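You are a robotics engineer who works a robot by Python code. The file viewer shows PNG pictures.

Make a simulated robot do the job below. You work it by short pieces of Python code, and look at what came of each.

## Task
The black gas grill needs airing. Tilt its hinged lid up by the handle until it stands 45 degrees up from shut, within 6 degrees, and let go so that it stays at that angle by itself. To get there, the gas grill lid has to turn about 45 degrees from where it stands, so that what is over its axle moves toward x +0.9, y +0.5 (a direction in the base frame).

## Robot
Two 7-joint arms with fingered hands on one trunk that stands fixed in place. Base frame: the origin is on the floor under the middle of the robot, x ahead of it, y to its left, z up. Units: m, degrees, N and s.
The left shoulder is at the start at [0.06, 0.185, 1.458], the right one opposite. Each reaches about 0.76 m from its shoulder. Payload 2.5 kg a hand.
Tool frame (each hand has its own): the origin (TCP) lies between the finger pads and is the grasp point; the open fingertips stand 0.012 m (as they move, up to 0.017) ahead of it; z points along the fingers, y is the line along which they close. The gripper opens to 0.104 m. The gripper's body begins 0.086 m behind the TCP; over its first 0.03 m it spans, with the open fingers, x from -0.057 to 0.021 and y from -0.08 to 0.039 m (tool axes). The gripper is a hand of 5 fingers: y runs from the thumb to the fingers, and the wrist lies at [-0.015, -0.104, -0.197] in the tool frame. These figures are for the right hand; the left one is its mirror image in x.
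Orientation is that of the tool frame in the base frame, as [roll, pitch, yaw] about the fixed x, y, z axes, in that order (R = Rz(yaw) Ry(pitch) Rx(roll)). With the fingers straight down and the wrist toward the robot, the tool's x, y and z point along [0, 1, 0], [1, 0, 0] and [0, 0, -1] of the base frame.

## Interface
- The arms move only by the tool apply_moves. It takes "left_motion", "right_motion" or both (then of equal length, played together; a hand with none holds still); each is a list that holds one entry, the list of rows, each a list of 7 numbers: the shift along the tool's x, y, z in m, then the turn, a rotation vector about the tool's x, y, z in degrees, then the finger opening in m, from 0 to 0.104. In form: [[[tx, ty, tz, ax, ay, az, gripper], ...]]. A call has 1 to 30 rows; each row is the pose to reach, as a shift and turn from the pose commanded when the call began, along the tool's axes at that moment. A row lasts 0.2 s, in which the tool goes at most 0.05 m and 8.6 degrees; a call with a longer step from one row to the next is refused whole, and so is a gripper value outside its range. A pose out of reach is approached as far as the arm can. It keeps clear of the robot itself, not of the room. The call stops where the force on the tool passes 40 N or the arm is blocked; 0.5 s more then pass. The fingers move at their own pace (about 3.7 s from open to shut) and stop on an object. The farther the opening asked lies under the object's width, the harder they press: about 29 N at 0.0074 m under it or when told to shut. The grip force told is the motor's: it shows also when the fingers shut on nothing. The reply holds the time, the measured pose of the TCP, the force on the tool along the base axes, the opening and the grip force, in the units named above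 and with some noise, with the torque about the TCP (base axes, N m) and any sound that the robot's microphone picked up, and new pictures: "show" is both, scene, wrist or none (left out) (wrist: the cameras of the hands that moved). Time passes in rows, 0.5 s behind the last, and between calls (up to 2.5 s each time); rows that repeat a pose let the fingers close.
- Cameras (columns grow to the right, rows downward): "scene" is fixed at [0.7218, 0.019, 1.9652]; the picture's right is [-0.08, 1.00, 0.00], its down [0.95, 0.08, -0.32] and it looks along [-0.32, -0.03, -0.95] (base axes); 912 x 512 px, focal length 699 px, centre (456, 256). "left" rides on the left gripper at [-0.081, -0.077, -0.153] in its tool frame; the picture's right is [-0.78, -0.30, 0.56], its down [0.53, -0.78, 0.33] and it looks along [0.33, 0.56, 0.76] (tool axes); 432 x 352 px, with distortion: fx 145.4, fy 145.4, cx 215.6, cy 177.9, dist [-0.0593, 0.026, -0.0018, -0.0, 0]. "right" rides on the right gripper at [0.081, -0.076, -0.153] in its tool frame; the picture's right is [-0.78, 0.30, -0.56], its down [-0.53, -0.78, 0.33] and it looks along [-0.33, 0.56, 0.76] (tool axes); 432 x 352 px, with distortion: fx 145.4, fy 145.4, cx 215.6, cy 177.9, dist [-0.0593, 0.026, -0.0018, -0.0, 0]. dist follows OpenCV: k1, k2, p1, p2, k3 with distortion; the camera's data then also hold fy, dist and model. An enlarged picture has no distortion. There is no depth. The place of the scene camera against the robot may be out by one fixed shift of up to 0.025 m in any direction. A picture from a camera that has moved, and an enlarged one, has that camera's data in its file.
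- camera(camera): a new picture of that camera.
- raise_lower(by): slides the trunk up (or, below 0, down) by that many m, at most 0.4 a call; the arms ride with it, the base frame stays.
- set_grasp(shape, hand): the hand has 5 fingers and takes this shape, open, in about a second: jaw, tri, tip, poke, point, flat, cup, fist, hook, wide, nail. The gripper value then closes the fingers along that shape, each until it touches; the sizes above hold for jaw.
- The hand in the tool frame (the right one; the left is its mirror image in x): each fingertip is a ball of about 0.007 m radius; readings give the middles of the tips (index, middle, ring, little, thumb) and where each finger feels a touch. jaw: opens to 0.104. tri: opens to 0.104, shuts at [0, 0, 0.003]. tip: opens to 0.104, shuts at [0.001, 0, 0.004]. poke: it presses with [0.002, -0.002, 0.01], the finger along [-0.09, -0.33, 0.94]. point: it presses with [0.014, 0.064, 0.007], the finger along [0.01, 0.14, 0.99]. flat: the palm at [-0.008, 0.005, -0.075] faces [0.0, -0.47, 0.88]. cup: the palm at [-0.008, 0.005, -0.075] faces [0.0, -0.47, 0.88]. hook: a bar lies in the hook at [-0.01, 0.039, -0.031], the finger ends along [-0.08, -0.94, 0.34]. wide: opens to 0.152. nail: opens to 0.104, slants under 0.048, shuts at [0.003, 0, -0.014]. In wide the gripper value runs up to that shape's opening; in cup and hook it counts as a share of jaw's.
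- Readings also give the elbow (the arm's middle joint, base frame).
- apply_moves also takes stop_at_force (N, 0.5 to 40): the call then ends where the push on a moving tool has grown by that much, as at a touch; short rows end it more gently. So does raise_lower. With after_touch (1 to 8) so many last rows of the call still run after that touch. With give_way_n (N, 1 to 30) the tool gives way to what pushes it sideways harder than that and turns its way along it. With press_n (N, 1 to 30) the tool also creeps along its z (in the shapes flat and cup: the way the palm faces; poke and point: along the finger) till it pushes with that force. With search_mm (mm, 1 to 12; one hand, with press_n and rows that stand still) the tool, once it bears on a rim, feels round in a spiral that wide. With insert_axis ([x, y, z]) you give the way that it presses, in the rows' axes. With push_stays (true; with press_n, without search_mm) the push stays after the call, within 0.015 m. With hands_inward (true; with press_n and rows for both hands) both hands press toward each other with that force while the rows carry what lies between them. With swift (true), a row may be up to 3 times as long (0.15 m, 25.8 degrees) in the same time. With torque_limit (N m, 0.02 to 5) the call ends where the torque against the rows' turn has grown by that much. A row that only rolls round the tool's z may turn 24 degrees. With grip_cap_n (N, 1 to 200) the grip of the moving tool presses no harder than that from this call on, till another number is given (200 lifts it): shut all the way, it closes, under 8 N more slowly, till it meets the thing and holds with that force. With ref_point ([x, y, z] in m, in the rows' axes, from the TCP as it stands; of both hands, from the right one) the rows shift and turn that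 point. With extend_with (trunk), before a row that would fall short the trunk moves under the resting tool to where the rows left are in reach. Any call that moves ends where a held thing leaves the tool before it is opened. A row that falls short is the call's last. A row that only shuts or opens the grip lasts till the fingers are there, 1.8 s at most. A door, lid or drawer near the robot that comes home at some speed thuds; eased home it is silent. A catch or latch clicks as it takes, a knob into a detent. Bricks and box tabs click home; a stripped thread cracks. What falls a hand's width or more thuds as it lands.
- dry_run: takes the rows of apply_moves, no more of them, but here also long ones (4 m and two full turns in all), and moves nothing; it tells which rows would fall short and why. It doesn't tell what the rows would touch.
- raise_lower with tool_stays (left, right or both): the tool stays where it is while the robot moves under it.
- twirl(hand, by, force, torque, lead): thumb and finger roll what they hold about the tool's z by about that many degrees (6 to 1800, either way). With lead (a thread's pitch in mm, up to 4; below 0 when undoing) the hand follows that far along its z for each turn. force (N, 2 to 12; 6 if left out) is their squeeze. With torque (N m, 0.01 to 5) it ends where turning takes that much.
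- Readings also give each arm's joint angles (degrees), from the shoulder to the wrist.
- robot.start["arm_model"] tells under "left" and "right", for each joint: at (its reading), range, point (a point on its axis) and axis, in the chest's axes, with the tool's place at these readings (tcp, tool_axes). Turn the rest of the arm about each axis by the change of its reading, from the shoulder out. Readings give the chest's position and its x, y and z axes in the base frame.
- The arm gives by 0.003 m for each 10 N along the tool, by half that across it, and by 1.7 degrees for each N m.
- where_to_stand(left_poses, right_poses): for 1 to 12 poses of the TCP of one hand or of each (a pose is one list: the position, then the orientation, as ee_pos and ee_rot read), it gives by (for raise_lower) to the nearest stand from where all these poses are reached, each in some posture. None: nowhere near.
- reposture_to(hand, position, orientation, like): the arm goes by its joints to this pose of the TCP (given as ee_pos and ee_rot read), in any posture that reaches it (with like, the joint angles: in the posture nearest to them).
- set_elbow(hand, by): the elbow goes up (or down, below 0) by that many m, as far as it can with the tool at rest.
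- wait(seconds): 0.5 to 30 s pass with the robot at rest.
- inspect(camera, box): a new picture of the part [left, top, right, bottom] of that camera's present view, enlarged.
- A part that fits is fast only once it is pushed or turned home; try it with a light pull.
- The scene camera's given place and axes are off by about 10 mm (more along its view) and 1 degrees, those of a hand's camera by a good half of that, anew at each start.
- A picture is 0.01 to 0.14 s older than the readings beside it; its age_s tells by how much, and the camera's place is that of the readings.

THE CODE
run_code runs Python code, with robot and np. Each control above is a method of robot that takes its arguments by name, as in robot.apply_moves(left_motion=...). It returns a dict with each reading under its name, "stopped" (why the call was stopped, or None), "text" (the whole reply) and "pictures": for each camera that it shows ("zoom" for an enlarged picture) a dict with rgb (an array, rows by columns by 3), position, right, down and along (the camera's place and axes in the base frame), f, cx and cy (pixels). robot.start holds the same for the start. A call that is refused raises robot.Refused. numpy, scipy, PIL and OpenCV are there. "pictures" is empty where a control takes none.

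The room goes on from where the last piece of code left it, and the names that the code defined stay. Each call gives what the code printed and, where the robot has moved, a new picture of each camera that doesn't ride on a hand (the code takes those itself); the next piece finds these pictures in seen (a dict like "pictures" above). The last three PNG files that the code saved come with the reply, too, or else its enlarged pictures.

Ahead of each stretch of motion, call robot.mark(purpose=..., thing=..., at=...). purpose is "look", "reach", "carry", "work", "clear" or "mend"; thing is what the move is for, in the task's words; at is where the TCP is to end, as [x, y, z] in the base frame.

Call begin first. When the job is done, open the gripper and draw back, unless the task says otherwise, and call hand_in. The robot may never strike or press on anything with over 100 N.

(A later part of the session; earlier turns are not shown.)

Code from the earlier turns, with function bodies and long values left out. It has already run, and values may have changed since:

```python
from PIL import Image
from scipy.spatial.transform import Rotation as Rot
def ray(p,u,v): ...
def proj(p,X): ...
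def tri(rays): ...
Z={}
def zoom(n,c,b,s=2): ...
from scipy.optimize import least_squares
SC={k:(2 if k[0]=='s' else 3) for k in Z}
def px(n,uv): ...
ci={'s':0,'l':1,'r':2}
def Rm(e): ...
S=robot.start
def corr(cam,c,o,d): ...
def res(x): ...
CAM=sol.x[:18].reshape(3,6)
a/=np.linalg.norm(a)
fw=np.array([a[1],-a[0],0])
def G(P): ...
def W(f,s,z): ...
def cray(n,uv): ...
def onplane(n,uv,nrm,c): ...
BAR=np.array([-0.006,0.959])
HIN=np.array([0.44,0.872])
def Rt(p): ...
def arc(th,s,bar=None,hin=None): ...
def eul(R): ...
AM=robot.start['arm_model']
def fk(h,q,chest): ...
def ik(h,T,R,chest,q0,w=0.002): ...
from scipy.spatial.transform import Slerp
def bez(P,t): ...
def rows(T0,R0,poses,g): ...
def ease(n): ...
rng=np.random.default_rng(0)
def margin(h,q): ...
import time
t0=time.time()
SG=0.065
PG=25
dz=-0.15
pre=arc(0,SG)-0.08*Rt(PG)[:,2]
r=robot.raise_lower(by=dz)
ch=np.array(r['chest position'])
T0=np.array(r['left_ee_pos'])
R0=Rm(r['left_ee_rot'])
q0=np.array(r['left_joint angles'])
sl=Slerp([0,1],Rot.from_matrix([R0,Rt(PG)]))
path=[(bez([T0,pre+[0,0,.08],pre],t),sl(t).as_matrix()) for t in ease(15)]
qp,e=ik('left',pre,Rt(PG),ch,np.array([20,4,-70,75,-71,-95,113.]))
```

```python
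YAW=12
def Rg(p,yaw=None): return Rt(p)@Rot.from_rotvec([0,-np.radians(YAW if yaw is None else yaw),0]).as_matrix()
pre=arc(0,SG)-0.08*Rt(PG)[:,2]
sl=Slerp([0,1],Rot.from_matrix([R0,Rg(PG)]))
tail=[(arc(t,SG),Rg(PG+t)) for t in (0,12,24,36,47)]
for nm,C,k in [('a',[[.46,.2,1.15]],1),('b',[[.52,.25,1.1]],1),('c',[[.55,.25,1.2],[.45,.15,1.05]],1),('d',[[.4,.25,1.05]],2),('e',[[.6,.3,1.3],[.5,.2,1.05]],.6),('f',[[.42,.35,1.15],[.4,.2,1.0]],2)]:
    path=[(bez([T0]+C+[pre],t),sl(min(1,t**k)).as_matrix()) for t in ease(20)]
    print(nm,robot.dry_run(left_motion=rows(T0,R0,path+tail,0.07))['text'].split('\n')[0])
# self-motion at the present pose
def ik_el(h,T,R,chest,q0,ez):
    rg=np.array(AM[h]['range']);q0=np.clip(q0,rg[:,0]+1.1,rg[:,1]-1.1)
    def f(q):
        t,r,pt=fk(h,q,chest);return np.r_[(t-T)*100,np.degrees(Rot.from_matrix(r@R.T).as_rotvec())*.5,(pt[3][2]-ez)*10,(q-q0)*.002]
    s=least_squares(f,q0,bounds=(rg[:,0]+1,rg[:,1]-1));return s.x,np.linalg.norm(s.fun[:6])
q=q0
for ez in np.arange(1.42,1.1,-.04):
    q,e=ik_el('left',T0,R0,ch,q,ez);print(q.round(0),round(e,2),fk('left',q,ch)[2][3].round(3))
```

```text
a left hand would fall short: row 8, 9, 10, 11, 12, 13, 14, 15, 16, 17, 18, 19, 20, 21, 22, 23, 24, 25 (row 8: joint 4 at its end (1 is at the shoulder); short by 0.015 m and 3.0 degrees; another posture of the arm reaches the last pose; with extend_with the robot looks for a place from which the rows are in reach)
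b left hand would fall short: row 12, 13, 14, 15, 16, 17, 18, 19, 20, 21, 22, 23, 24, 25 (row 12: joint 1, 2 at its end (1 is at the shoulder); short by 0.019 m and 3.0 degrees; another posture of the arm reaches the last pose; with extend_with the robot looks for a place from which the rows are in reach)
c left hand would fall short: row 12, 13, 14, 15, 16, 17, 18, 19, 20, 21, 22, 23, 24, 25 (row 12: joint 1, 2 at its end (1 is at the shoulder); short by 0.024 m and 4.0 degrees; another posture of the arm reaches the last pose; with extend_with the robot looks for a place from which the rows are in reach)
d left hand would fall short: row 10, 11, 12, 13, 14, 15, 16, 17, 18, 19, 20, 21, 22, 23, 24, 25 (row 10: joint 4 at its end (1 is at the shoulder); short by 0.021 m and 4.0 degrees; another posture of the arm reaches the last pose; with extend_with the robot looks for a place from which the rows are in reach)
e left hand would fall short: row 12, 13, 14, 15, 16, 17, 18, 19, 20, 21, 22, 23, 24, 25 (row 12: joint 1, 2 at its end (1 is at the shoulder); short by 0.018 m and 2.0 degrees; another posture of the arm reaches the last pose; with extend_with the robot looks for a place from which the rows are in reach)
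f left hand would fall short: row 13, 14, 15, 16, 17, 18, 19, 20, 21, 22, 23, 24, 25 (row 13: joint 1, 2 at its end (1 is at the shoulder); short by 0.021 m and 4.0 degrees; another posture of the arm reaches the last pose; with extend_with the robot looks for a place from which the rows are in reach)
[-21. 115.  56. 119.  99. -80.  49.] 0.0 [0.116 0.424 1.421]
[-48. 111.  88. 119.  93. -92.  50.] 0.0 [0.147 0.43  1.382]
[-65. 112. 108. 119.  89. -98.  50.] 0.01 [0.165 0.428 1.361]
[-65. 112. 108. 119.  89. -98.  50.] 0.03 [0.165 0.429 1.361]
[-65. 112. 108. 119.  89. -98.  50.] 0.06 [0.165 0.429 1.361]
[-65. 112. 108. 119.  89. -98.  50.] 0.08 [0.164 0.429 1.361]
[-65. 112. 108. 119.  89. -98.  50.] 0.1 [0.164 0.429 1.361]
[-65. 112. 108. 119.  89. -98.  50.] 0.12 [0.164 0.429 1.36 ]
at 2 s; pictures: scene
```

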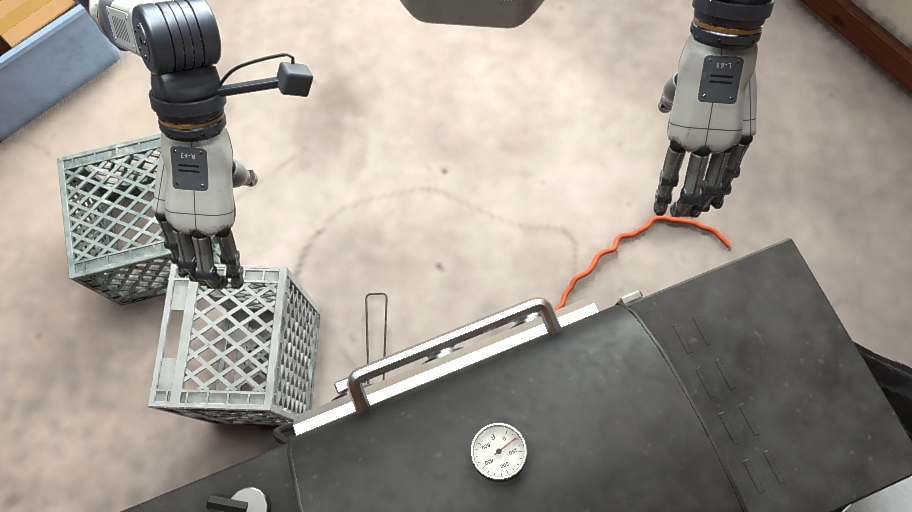

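```python
Tr=np.array(r['right_ee_pos']);Rr=Rm(r['right_ee_rot'])
for p in (5,20):
    s2=Slerp([0,1],Rot.from_matrix([Rr,Rt(p)]));pr=arc(0,.04)-.06*Rt(p)[:,2]
    for k in (.6,1,2):
        path=[(bez([Tr,pr+[0,0,.08],pr],t),s2(min(1,t**k)).as_matrix()) for t in ease(20)]+[(arc(t,.04),Rt(p+t)) for t in (0,12,24,36,45)]
        print(p,k,robot.dry_run(right_motion=rows(Tr,Rr,path,0.07))['text'].split('\n')[0][:200])
out=[]
for x in (.40,.46):
  for y in (.1,.17,.24):
    for z in (1.10,1.16):
      for p in (25,45,65):
        for yw in (0,-20):
          T=np.array([x,y,z]);R=Rot.from_euler('z',yw,degrees=True).as_matrix()@Rg(p)
          for ez in (1.1,1.2):
            q,e=ik_el('left',T,R,ch,np.array([30,25,-70,110,-60,-95,70.]),ez)
            if e>.1: continue
            Pth=np.array([fk('left',q0+(q-q0)*t,ch)[0] for t in np.linspace(0,1,11)])
            Ln=np.linalg.norm(np.diff(Pth,axis=0),axis=1).sum()+np.linalg.norm(T-pre)
            out.append((round(Ln,3),x,y,z,p,yw,q.round(0),round(margin('left',q)),round(Pth[:,2].min(),3)))
out.sort(key=lambda o:o[0])
for o in out[:12]: print(*o)
print()
for o in [o for o in out if o[7]>6][:12]: print(*o)
```

```text
5 0.6 right hand would fall short: row 6, 7, 8, 9, 10, 11, 12, 13, 14, 15, 16, 17, 18, 19, 20, 21, 22, 23, 24, 25 (row 6: joint 5 at its end (1 is at the shoulder); short by 0.014 m and 3.0 degrees; another
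5 1 right hand would fall short: row 8, 9, 10, 11, 12, 13, 14, 15, 16, 17, 18, 19, 20, 21, 22, 23, 24, 25 (row 8: joint 5 at its end (1 is at the shoulder); short by 0.025 m and 5.0 degrees; another postu
5 2 right hand would fall short: row 11, 12, 13, 14, 15, 16, 17, 18, 19, 20, 21, 22, 23, 24, 25 (row 11: joint 5 at its end (1 is at the shoulder); short by 0.019 m and 5.0 degrees; another posture of the
20 0.6 right hand would fall short: row 7, 8, 9, 10, 11, 12, 13, 14, 15, 16, 17, 18, 19, 20, 21, 22, 23, 24, 25 (row 7: joint 5 at its end (1 is at the shoulder); short by 0.017 m and 3.0 degrees; another po
20 1 right hand would fall short: row 9, 10, 11, 12, 13, 14, 15, 16, 17, 18, 19, 20, 21, 22, 23, 24 (row 9: joint 5 at its end (1 is at the shoulder); short by 0.026 m and 5.0 degrees; another posture of t
20 2 right hand would fall short: row 12, 13, 14, 15, 16, 17, 18, 19, 20, 21, 22, 23, 24 (row 12: joint 5 at its end (1 is at the shoulder); short by 0.018 m and 5.0 degrees; another posture of the arm rea
0.492 0.46 0.24 1.16 65 -20 [  7.  66.  -1. 135.  36. -62.  56.] 9 1.16
0.498 0.46 0.24 1.16 45 -20 [-13.  40.  11. 139.  14. -44.  39.] 5 1.156
0.518 0.46 0.24 1.16 45 -20 [-19.  67.   4. 139.  -8. -42.  81.] 5 1.16
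0.521 0.46 0.24 1.1 65 -20 [ -2.  68.  -8. 133.  22. -51.  64.] 11 1.1
0.522 0.46 0.24 1.16 65 -20 [ 10.  38.  10. 135.  34. -79.  30.] 9 1.16
0.525 0.46 0.24 1.1 65 -20 [ -3.  41.   6. 133.  28. -63.  34.] 11 1.1
0.541 0.46 0.24 1.1 45 -20 [-20.  39.   5. 132.  -1. -31.  48.] 12 1.1
0.543 0.46 0.17 1.16 65 -20 [ 36.  61. -34. 139.  25. -75.  69.] 5 1.154
0.552 0.46 0.17 1.1 65 -20 [  8.  40. -15. 136.  12. -71.  49.] 8 1.092
0.56 0.46 0.17 1.1 65 -20 [ 31.  64. -46. 136.  11. -65.  78.] 8 1.1
0.56 0.46 0.17 1.16 65 -20 [ 20.  34. -10. 139.  20. -86.  42.] 5 1.142
0.566 0.46 0.17 1.16 45 -20 [  0.  42. -14. 143.  -8. -57.  55.] 1 1.133

0.492 0.46 0.24 1.16 65 -20 [  7.  66.  -1. 135.  36. -62.  56.] 9 1.16
0.521 0.46 0.24 1.1 65 -20 [ -2.  68.  -8. 133.  22. -51.  64.] 11 1.1
0.522 0.46 0.24 1.16 65 -20 [ 10.  38.  10. 135.  34. -79.  30.] 9 1.16
0.525 0.46 0.24 1.1 65 -20 [ -3.  41.   6. 133.  28. -63.  34.] 11 1.1
0.541 0.46 0.24 1.1 45 -20 [-20.  39.   5. 132.  -1. -31.  48.] 12 1.1
0.552 0.46 0.17 1.1 65 -20 [  8.  40. -15. 136.  12. -71.  49.] 8 1.092
0.56 0.46 0.17 1.1 65 -20 [ 31.  64. -46. 136.  11. -65.  78.] 8 1.1
0.588 0.46 0.17 1.1 45 -20 [ -8.  43. -19. 136. -24. -46.  67.] 8 1.088
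0.591 0.46 0.24 1.1 45 -20 [-17.  68. -12. 132. -32. -40. 100.] 12 1.1
0.591 0.46 0.24 1.1 65 0 [  7.  40. -13. 137.  -0. -82.  60.] 7 1.095
0.598 0.46 0.24 1.1 65 0 [ 28.  65. -42. 137.   5. -81.  88.] 7 1.1
0.604 0.46 0.24 1.16 25 -20 [-23.  37.   5. 131. -51. -18.  90.] 13 1.16
at 2 s; pictures: scene
```

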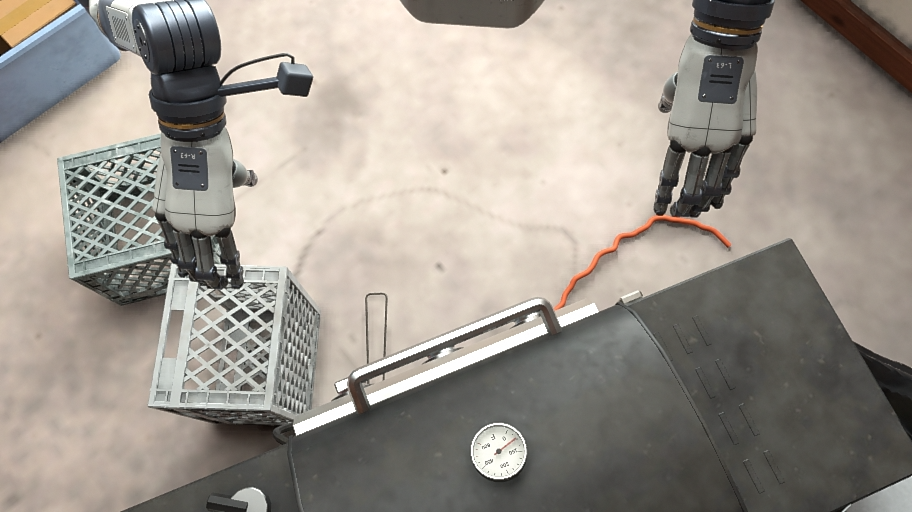

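```python
Tw=np.array([.47,.215,1.14]);Rw=Rot.from_euler('z',-15,degrees=True).as_matrix()@Rg(62)
qw,e=ik_el('left',Tw,Rw,ch,np.array([8,42,0,134,24,-73,38.]),1.11);print(qw.round(0),e)
Pth=np.array([fk('left',q0+(qw-q0)*t,ch)[0] for t in np.linspace(0,1,6)]);print(Pth.round(3))
assert e<.1 and Pth[:,2].min()>1.12
r=robot.reposture_to(hand='left',position=Tw.tolist(),orientation=eul(Rw).tolist(),like=qw.tolist())
def show(r):
    print('\n'.join(l for l in r['text'].split('\n') if not l.startswith('right') and not l.startswith('chest axes')));print('G',G(r['left_ee_pos']).round(4),r['stopped'])
show(r)
T0=np.array(r['left_ee_pos']);R0=Rm(r['left_ee_rot'])
sl=Slerp([0,1],Rot.from_matrix([R0,Rg(PG)]))
pre=arc(0,SG)-0.06*Rg(PG)[:,2]
path=[(bez([T0,pre+[-.01,.03,.05],pre],t),sl(t).as_matrix()) for t in ease(10)]
print(robot.dry_run(left_motion=rows(T0,R0,path+tail,0.07))['text'])
```

```text
[ 10.  42.  -6. 137.  17. -74.  47.] 0.000341240446800535
[[0.391 0.23  1.301]
 [0.41  0.296 1.261]
 [0.422 0.327 1.211]
 [0.436 0.32  1.165]
 [0.454 0.28  1.137]
 [0.47  0.215 1.14 ]]
t: 4.9
left_ee_pos: [0.4699, 0.2138, 1.14]
left_ee_rot: [151.3, 10.6, 96.0]
left_wrist_force: [-0.4, 0.1, 0.0]
left_moment: [0.04, -0.01, -0.03]
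left_width: 0.1036
left_gripper_force: 0.0
left_shape: jaw
left_fingertips: [[-0.0063, 0.0586, 0.0033], [0.0107, 0.0594, 0.0036], [0.0285, 0.0599, -0.0004], [0.0422, 0.057, -0.0185], [-0.0001, -0.0582, 0.0021]]
left_joint angles: [14.1, 58.8, -17.3, 137.1, 16.2, -68.3, 64.8]
left_elbow: [0.1138, 0.4117, 1.1719]
trunk travel left (down, up): [-0.703, 0.237]
chest position: [0.0001, -0.0001, 1.3074]
G [0.0288 0.2125 1.14  ] None
every row is in reach
left fingertips at the last pose, as now bent (base frame): [[0.742, 0.179, 1.273], [0.737, 0.195, 1.269], [0.729, 0.211, 1.27], [0.714, 0.224, 1.284], [0.64, 0.134, 1.237]]
at 5 s; pictures: scene
```

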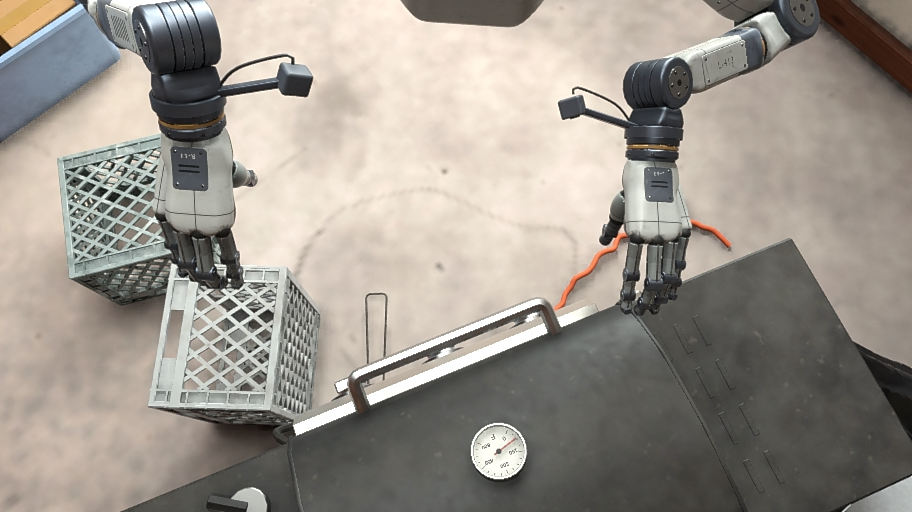

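```python
def snap(n,c,s=3):
    p=robot.camera(camera=c)['pictures'][c];Z[n]=p;SC[n]=s
    im=Image.fromarray(p['rgb']);im.resize((im.width*s,im.height*s),Image.LANCZOS).save(f'{n}.png');return p
snap('rA','right');snap('lA','left')
robot.mark(purpose='reach',thing='gas grill lid handle',at=arc(0,SG).tolist())
r=robot.apply_moves(left_motion=rows(Tw,Rw,path,np.linspace(.1,.066,len(path))));show(r)
Tc,Rc=path[-1]
print(Tc,eul(Rc))
snap('lB','left')
```

```text
t: 7.4
left_ee_pos: [0.452, 0.0536, 0.984]
left_ee_rot: [114.7, 5.3, 106.0]
left_wrist_force: [-0.1, -0.7, 0.3]
left_moment: [-0.01, -0.02, 0.0]
left_width: 0.0642
left_gripper_force: 0.1
left_shape: jaw
left_fingertips: [[-0.0065, 0.0397, 0.0038], [0.0105, 0.04, 0.0034], [0.0273, 0.0411, -0.0004], [0.0426, 0.0418, -0.0132], [0.0003, -0.0414, 0.0032]]
left_joint angles: [4.9, 9.8, -58.5, 84.5, -96.0, -76.9, 110.1]
left_elbow: [0.0933, 0.2144, 1.0395]
left joints allow a turn about the tool's z of: [290.0, -20.0]
trunk travel left (down, up): [-0.703, 0.237]
chest position: [0.0002, -0.0, 1.3071]
G [-0.0591  0.0774  0.984 ] None
[0.45194802 0.05360901 0.98380298] [114.51856921   5.04092494 105.80023084]
at 7 s; pictures: scene, rA.png, lA.png, lB.png
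```

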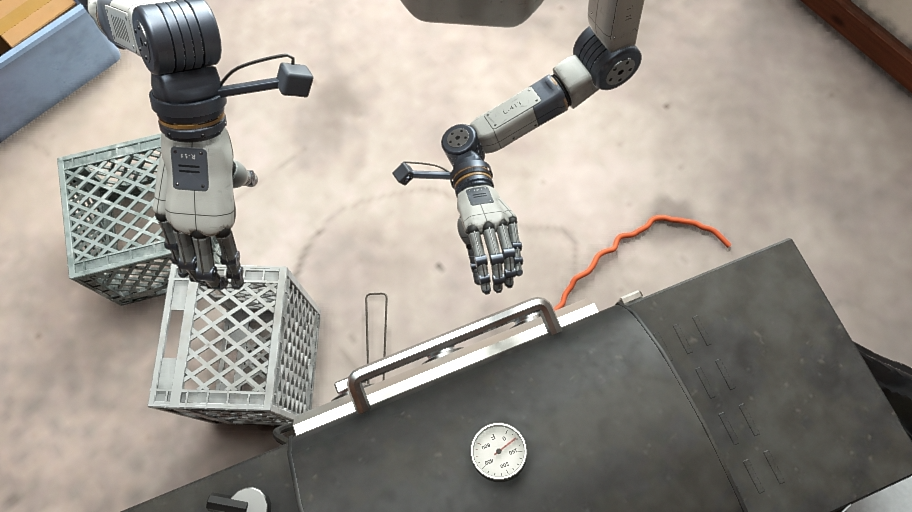

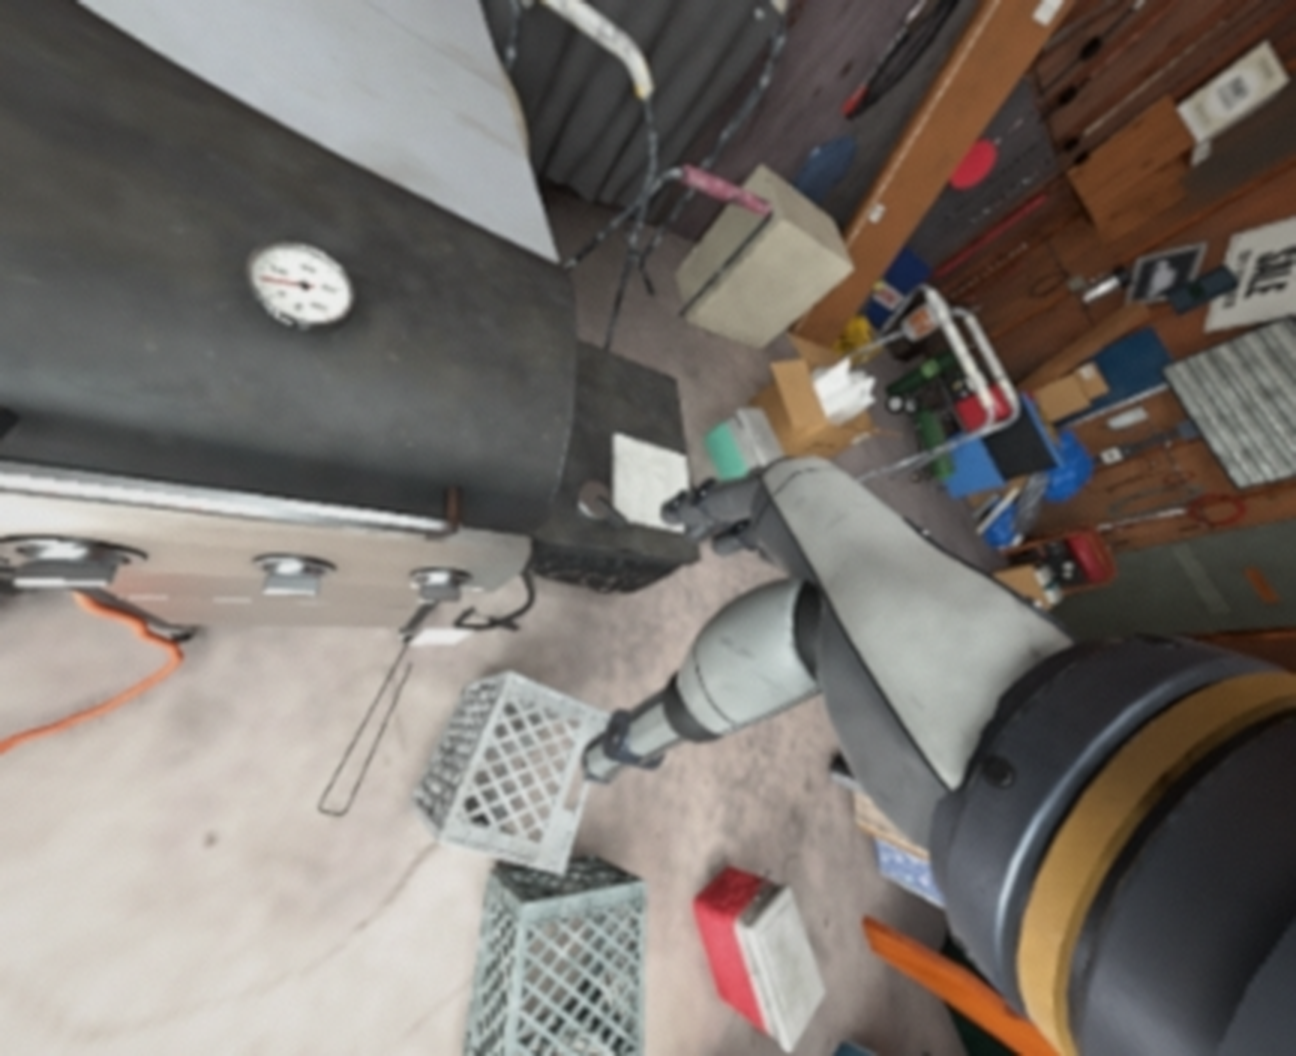

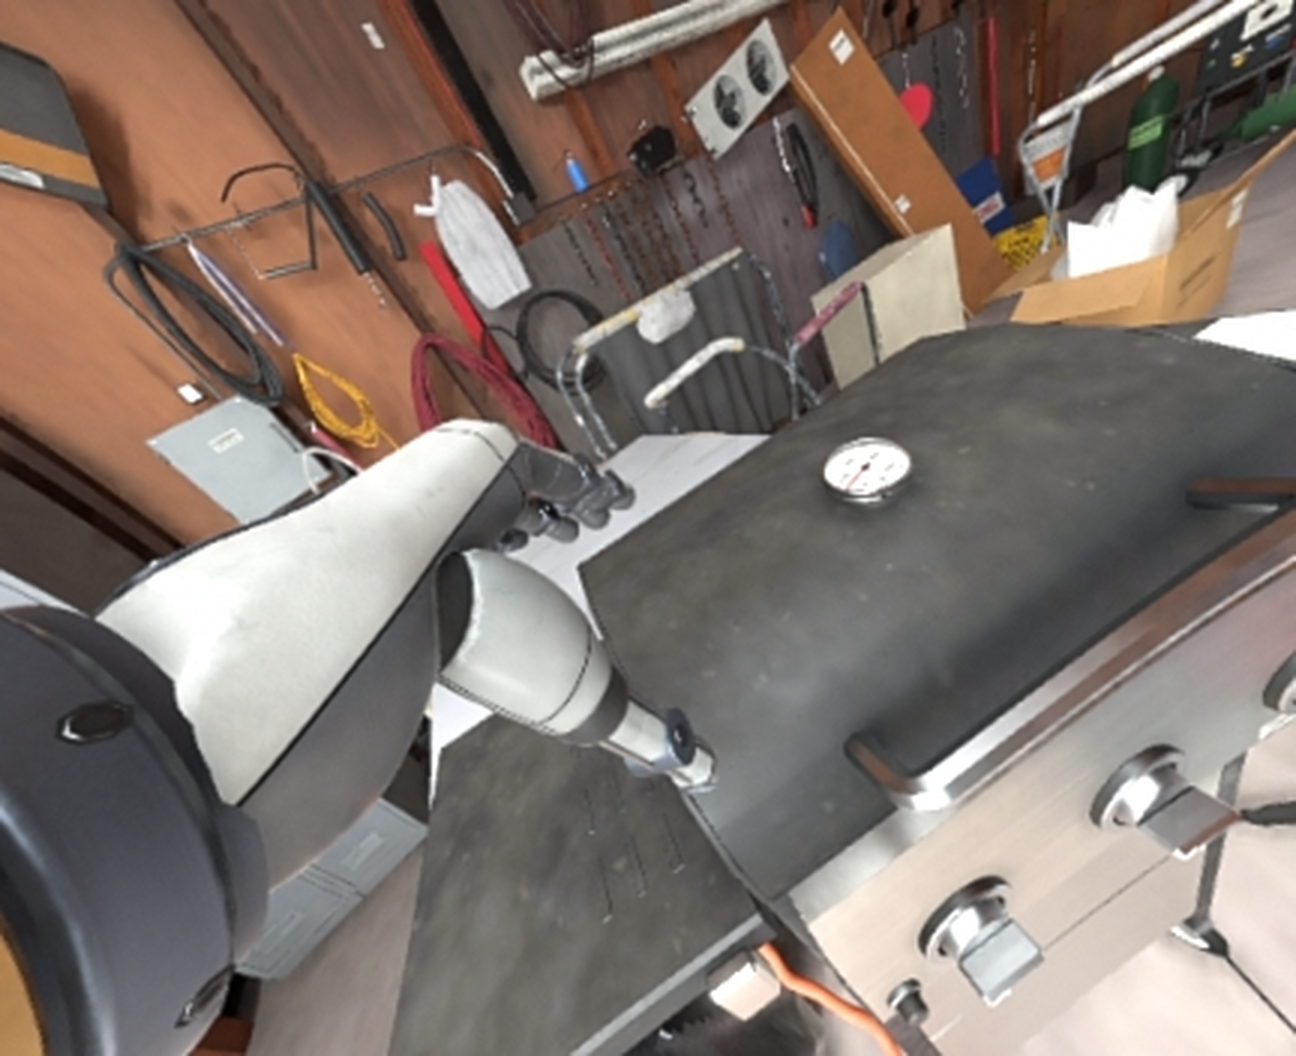

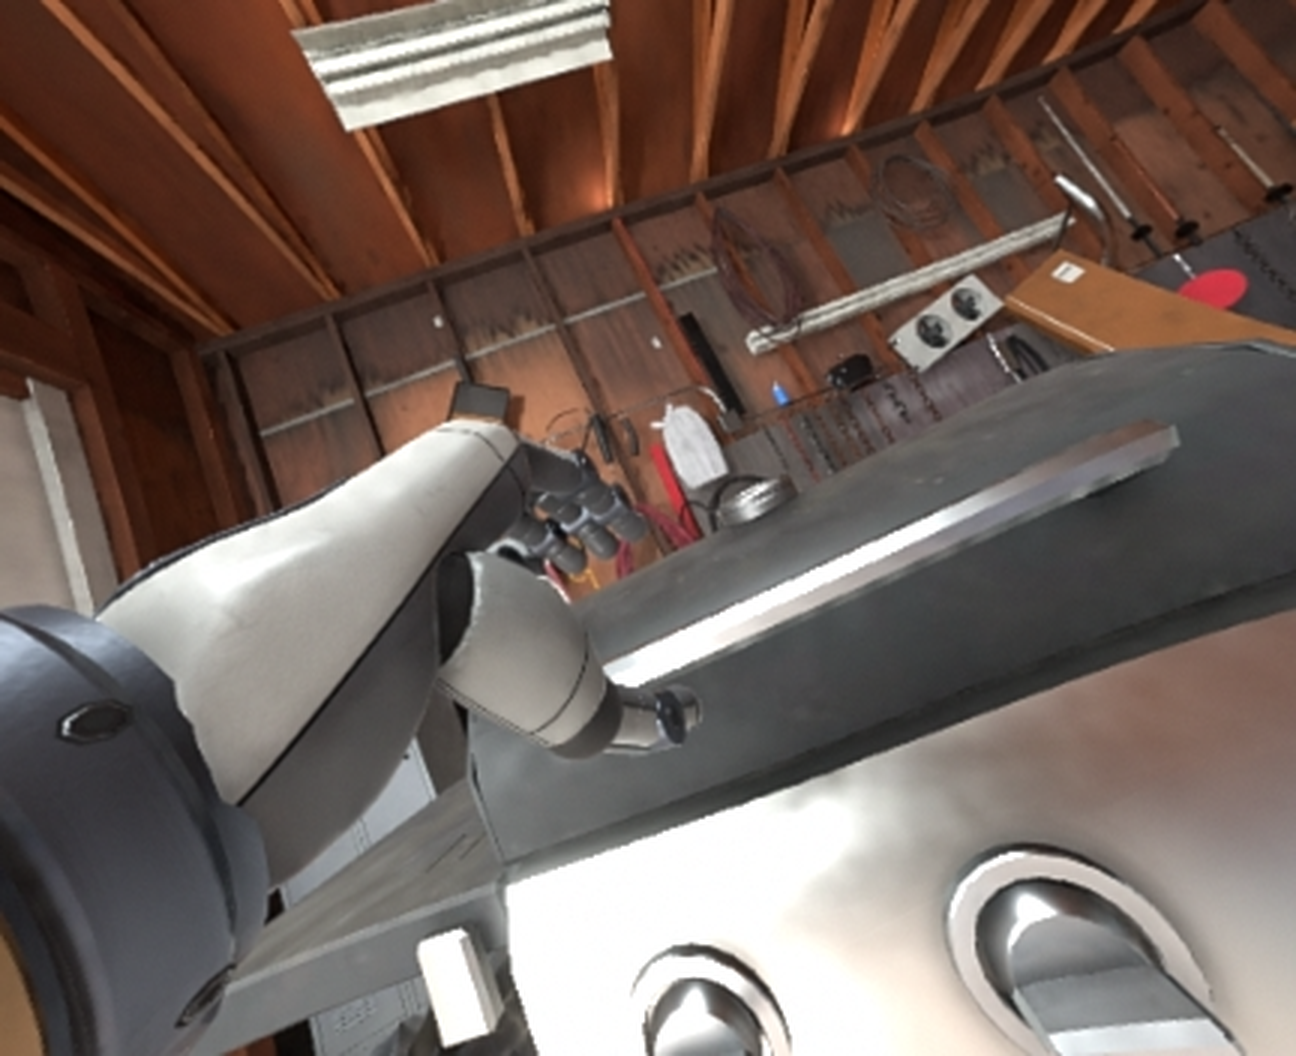

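```python
def axes(p): return np.c_[p['right'],p['down'],p['along']]
def cray(n,uv):
    c=n[0];A=axes(Z[n])@axes(Z[c+'0']).T;q=CAM[ci[c]]
    o,d=ray(Z[n],*px(n,uv));return o+A@q[:3],Rot.from_rotvec(A@q[3:]).apply(d)
def rray(n,uv): return ray(Z[n],*px(n,uv))
for fn in (cray,rray):
    L=[]
    for n,u1,u2 in [('lB',(800,575),(800,622)),('lB',(700,622),(700,662)),('lA',(1050,665),(1050,726)),('rA',(200,485),(200,517))]:
        pr=[]
        for uv in (u1,u2):
            o,d=fn(n,uv);o=G(o)[[0,2]];d=np.array([d@fw,d[2]]);d/=np.linalg.norm(d);pr.append(d)
        m=pr[0]+pr[1];m/=np.linalg.norm(m);L.append((np.array([o[0],0,o[1]]),np.array([m[0],0,m[1]])))
        print(n,o.round(3),m.round(3),'dia',np.arccos(pr[0]@pr[1])*np.linalg.norm(o-BAR))
    print(tri(L))
    print('thermo',[ (G(x).round(4),e) for x,e in [tri([fn('lA',(866,467)),fn('rA',(305,286)),fn('l3',(243,827))])]])
for i in (0,4):
    print(proj(Z['lB'],np.array(r['left_ee_pos'])+Rm(r['left_ee_rot'])@r['left_fingertips'][i])*3+1)
```

```text
lB [-0.235  0.987] [ 0.993 -0.115] dia 0.02074198979994613
lB [-0.235  0.987] [ 0.994 -0.111] dia 0.01850340498451895
lA [-0.119  1.246] [ 0.372 -0.928] dia 0.020955425519710396
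rA [-0.18   1.407] [ 0.356 -0.934] dia 0.025458198175884097
(array([-0.00758728,  0.        ,  0.96088969]), [0.0005, 0.0004, 0.0023, 0.0022])
thermo [(array([ 0.167 , -0.0015,  1.0388]), [0.0008, 0.0007, 0.0013])]
lB [-0.243  0.988] [ 0.993 -0.121] dia 0.021403455848706374
lB [-0.243  0.988] [ 0.993 -0.116] dia 0.019067748921398012
lA [-0.124  1.251] [ 0.364 -0.932] dia 0.02127112589020148
rA [-0.179  1.4  ] [ 0.36  -0.933] dia 0.02506031611760216
(array([-0.01021495,  0.        ,  0.96040481]), [0.0006, 0.0006, 0.0005, 0.0005])
thermo [(array([ 0.1619, -0.0047,  1.0403]), [0.001, 0.001, 0.0014])]
[638.91158621 541.765565  ]
[684.7882431  716.21080918]
at 7 s; pictures: none, as the robot has not moved
```

```python
BAR=np.array([-0.008,0.9607])
zoom('rZ0','right',[60,60,220,200],3);SC['rZ0']=3
Tg=arc(0,SG)+0.004*Rg(PG)[:,2]
path=[(Tc+(Tg-Tc)*t,Rg(PG)) for t in ease(5)]+[(Tg,Rg(PG))]*2
robot.mark(purpose='reach',thing='gas grill lid handle',at=Tg.tolist())
r=robot.apply_moves(left_motion=rows(Tc,Rc,path,[.06,.055,.05,.045,.04,0,0]));show(r)
Tc,Rc=path[-1]
snap('lC','left')
zoom('lC2','left',[160,140,290,250],3);SC['lC2']=3
```

```text
t: 10.8
left_ee_pos: [0.5076, 0.0674, 0.9582]
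left_ee_rot: [114.5, 4.6, 105.9]
left_wrist_force: [2.8, 2.1, -0.8]
left_mean force: [1.94, 0.66, 0.04]
left_moment: [0.2, 0.13, -0.09]
left_width: 0.0116
left_gripper_force: 28.2
left_shape: jaw
left_fingertips: [[-0.0047, 0.0122, 0.0038], [0.0099, 0.0103, 0.0036], [0.027, 0.0116, -0.0002], [0.0435, 0.0128, -0.0122], [0.0002, -0.0171, 0.0026]]
left_touch: [[-0.0049, 0.0089, 0.0025], [0.0104, 0.0069, 0.0014], [0.0267, 0.0065, -0.0021], [0.0425, 0.0075, -0.0121], [0.0008, -0.0137, 0.0011]]
left_joint angles: [13.2, 6.8, -56.4, 68.4, -94.6, -73.2, 119.4]
left_elbow: [0.1313, 0.2014, 1.045]
left joints allow a turn about the tool's z of: [320.0, -20.0]
trunk travel left (down, up): [-0.703, 0.237]
chest position: [0.0005, -0.0, 1.307]
G [-0.0033  0.0648  0.9582] None
at 11 s; pictures: scene, zrZ0.png, lC.png, zlC2.png
```

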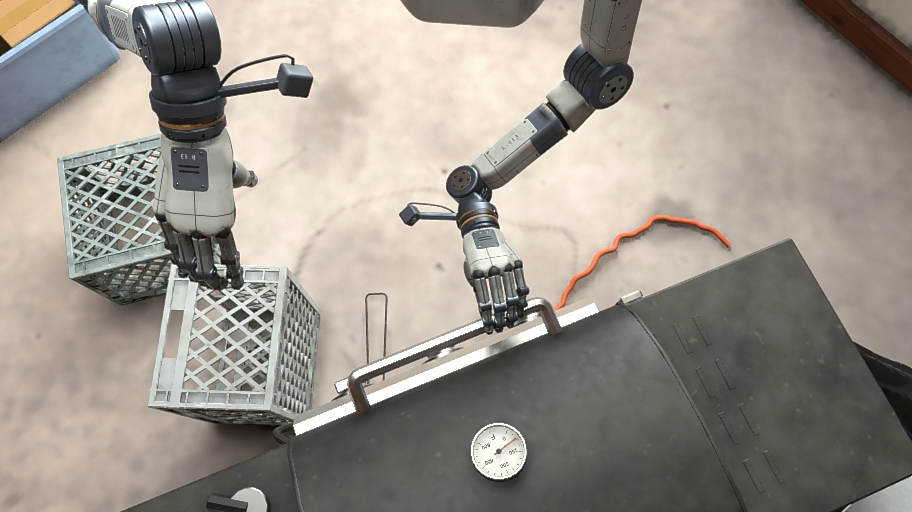

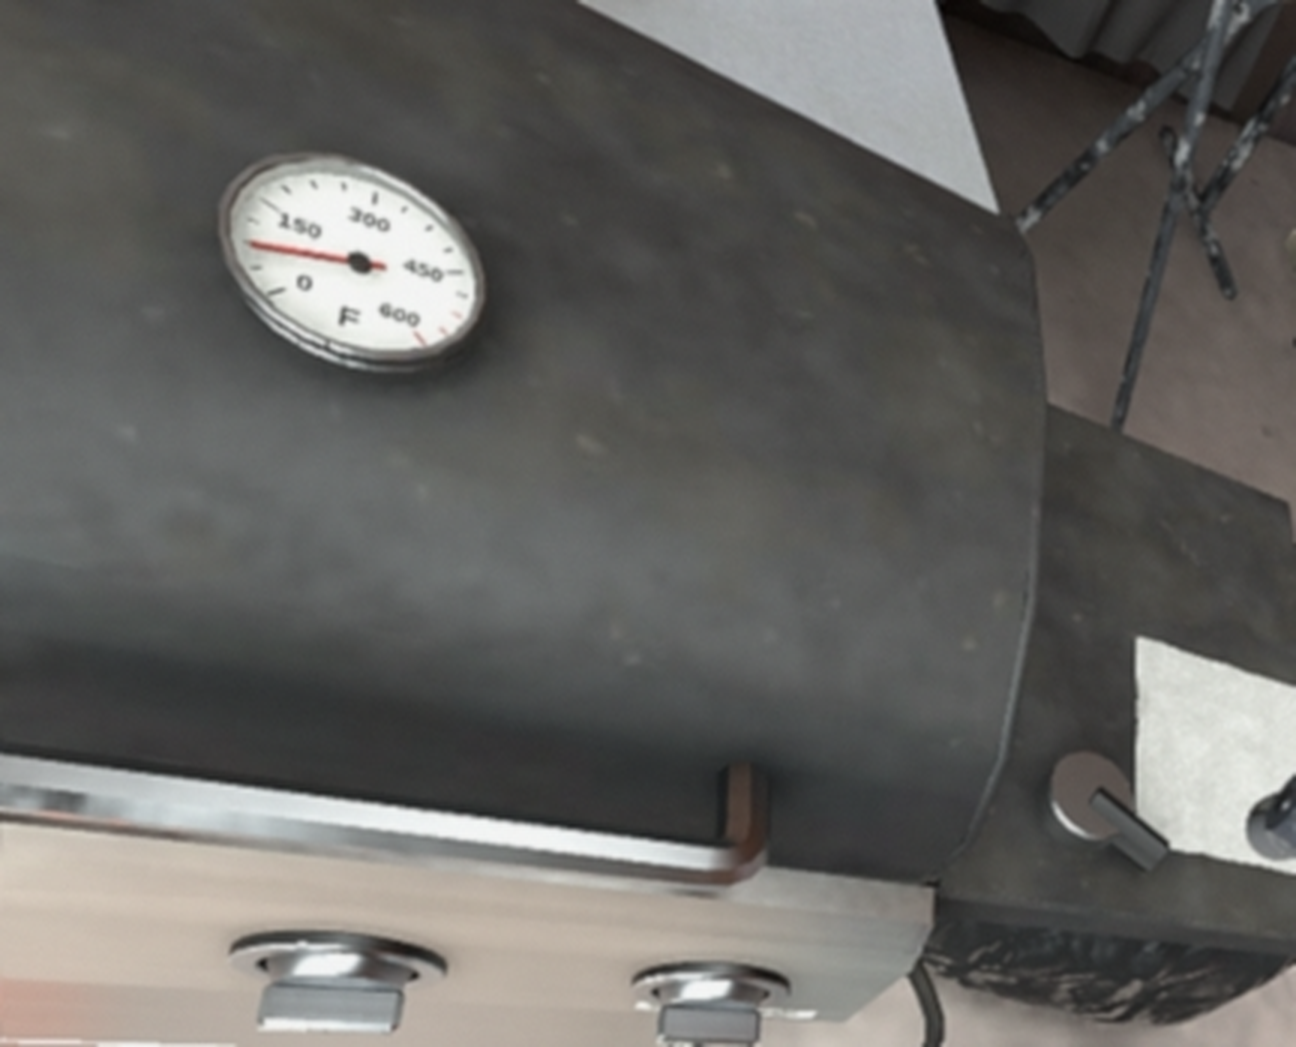

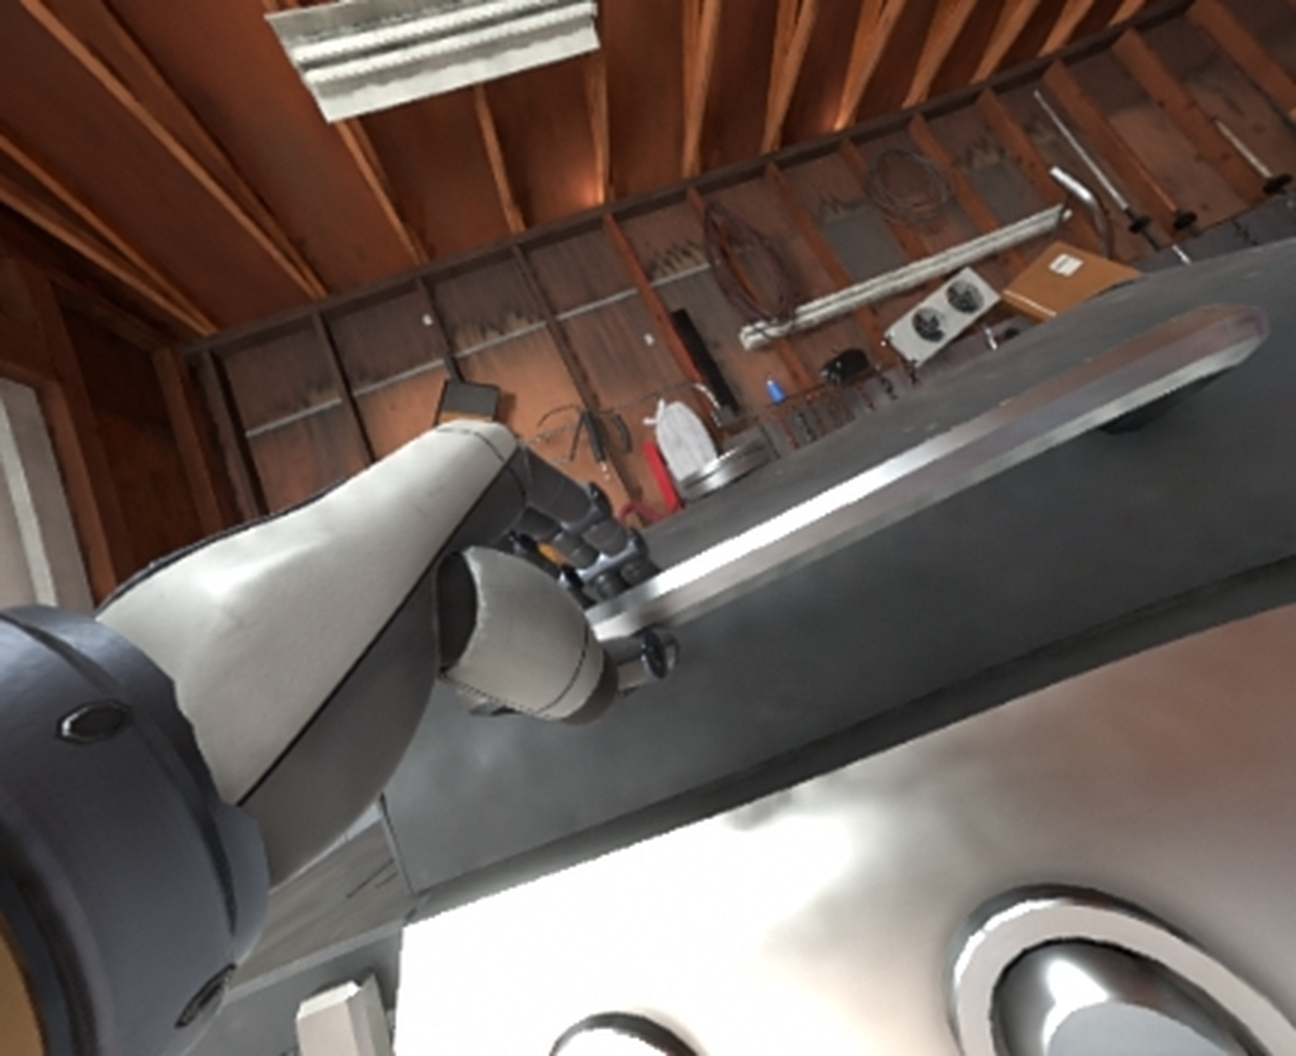

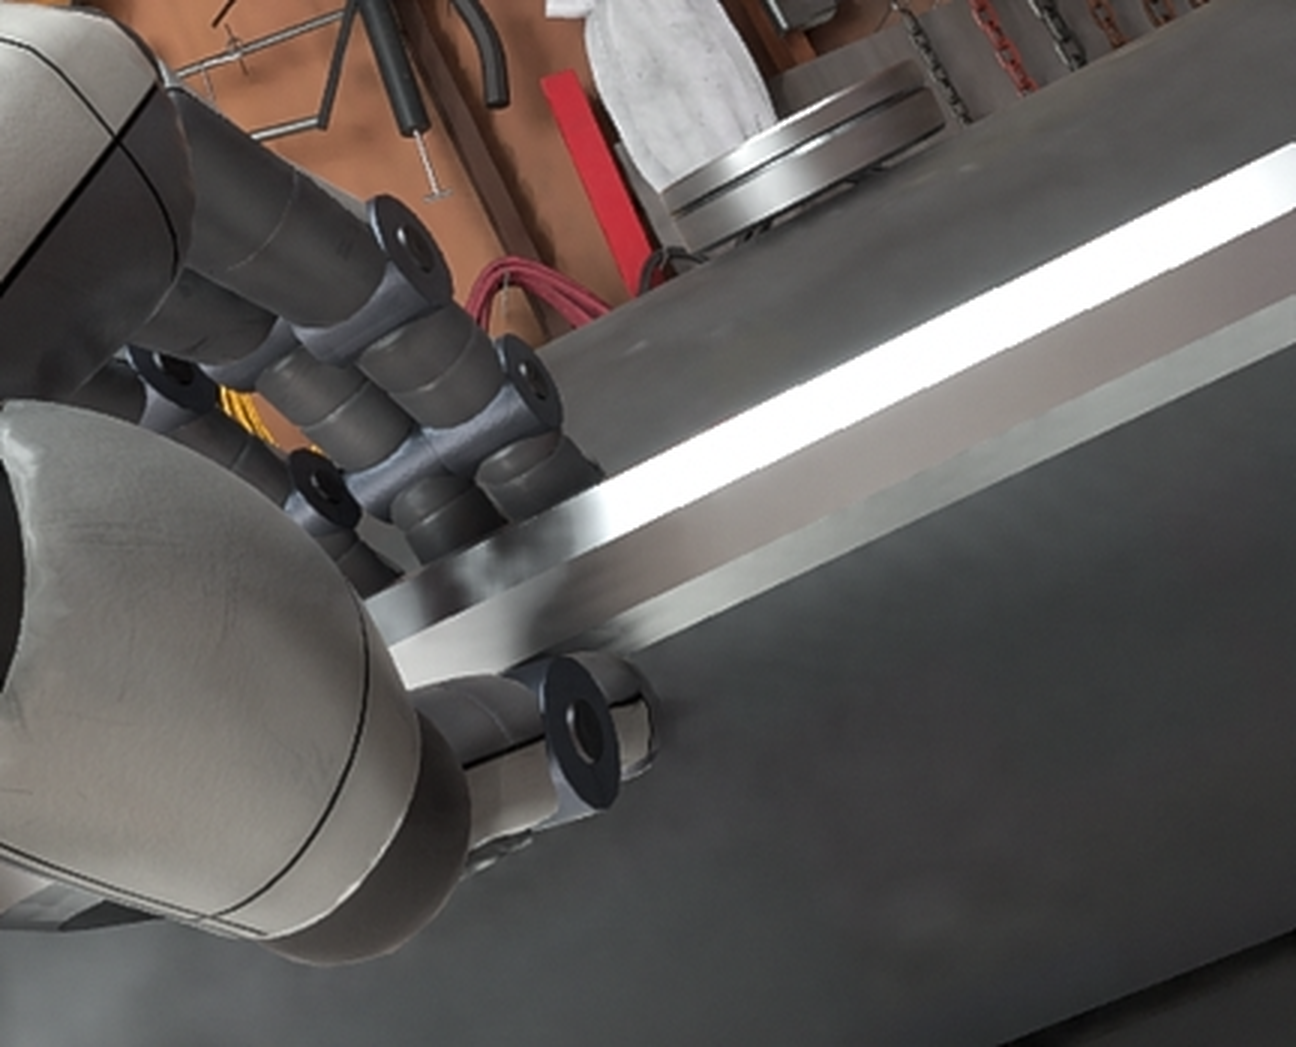

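```python
Tg0,Rg0=Tc.copy(),Rc.copy()
def pose(th,hin=None,T=None,R=None):
    hin=HIN if hin is None else hin;T=Tg0 if T is None else T;R=Rg0 if R is None else R
    H=W(hin[0],0,hin[1]);Q=Rot.from_rotvec(a*np.radians(th));return H+Q.apply(T-H),Q.as_matrix()@R
def forces(r):
    F=np.array(r.get('left_mean force',r['left_wrist_force']));g=G(r['left_ee_pos']);v=g[[0,2]]-HIN;rad=np.linalg.norm(v);v/=rad
    f=np.array([F@fw,F[2]]);print('radius',rad.round(4),'ang',np.degrees(np.arctan2(v[1],-v[0])).round(2),'F out',(f@v).round(1),'F tan',(f@[v[1],-v[0]]).round(1),'F ax',(F@a).round(1))
forces(r)
robot.mark(purpose='work',thing='gas grill lid',at=pose(45)[0].tolist())
path=[pose(7*t) for t in ease(6)]
r=robot.apply_moves(left_motion=rows(Tc,Rc,path,0));show(r);forces(r)
Tc,Rc=path[-1];print(G(Tc))
snap('lD','left')
zoom('rZ1','right',[60,60,220,200],3);SC['rZ1']=3
zoom('sZ1','scene',[500,200,912,512],2);SC['sZ1']=2
```

```text
radius 0.4516 ang 11.0 F out -2.0 F tan 0.4 F ax -0.3
t: 12.3
left_ee_pos: [0.5196, 0.0733, 1.0117]
left_ee_rot: [122.0, 6.0, 106.3]
left_wrist_force: [1.1, -0.9, -19.9]
left_moment: [0.01, 0.06, -0.08]
left_width: 0.0099
left_gripper_force: 28.9
left_shape: jaw
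left_fingertips: [[-0.0043, 0.0085, 0.0032], [0.0108, 0.0089, 0.0032], [0.0275, 0.0095, 0.0001], [0.0423, 0.0094, -0.0127], [0.0, -0.0216, 0.0027]]
left_touch: [[-0.0047, 0.0056, 0.0026], [0.0093, 0.0038, 0.001], [0.0258, 0.0037, -0.0028], [0.0435, 0.0036, -0.0116], [-0.0007, -0.0167, 0.0026]]
left_joint angles: [11.2, 10.2, -49.6, 90.0, -80.5, -65.5, 98.8]
left_elbow: [0.1257, 0.2181, 1.0437]
left joints allow a turn about the tool's z of: [320.0, -20.0]
trunk travel left (down, up): [-0.703, 0.237]
chest position: [0.0015, 0.0001, 1.3075]
G [0.0101 0.0647 1.0117] None
radius 0.452 ang 18.0 F out -6.7 F tan -18.7 F ax -1.3
[0.0094672  0.06416835 1.01256295]
at 12 s; pictures: scene, lD.png, zrZ1.png, zsZ1.png
```

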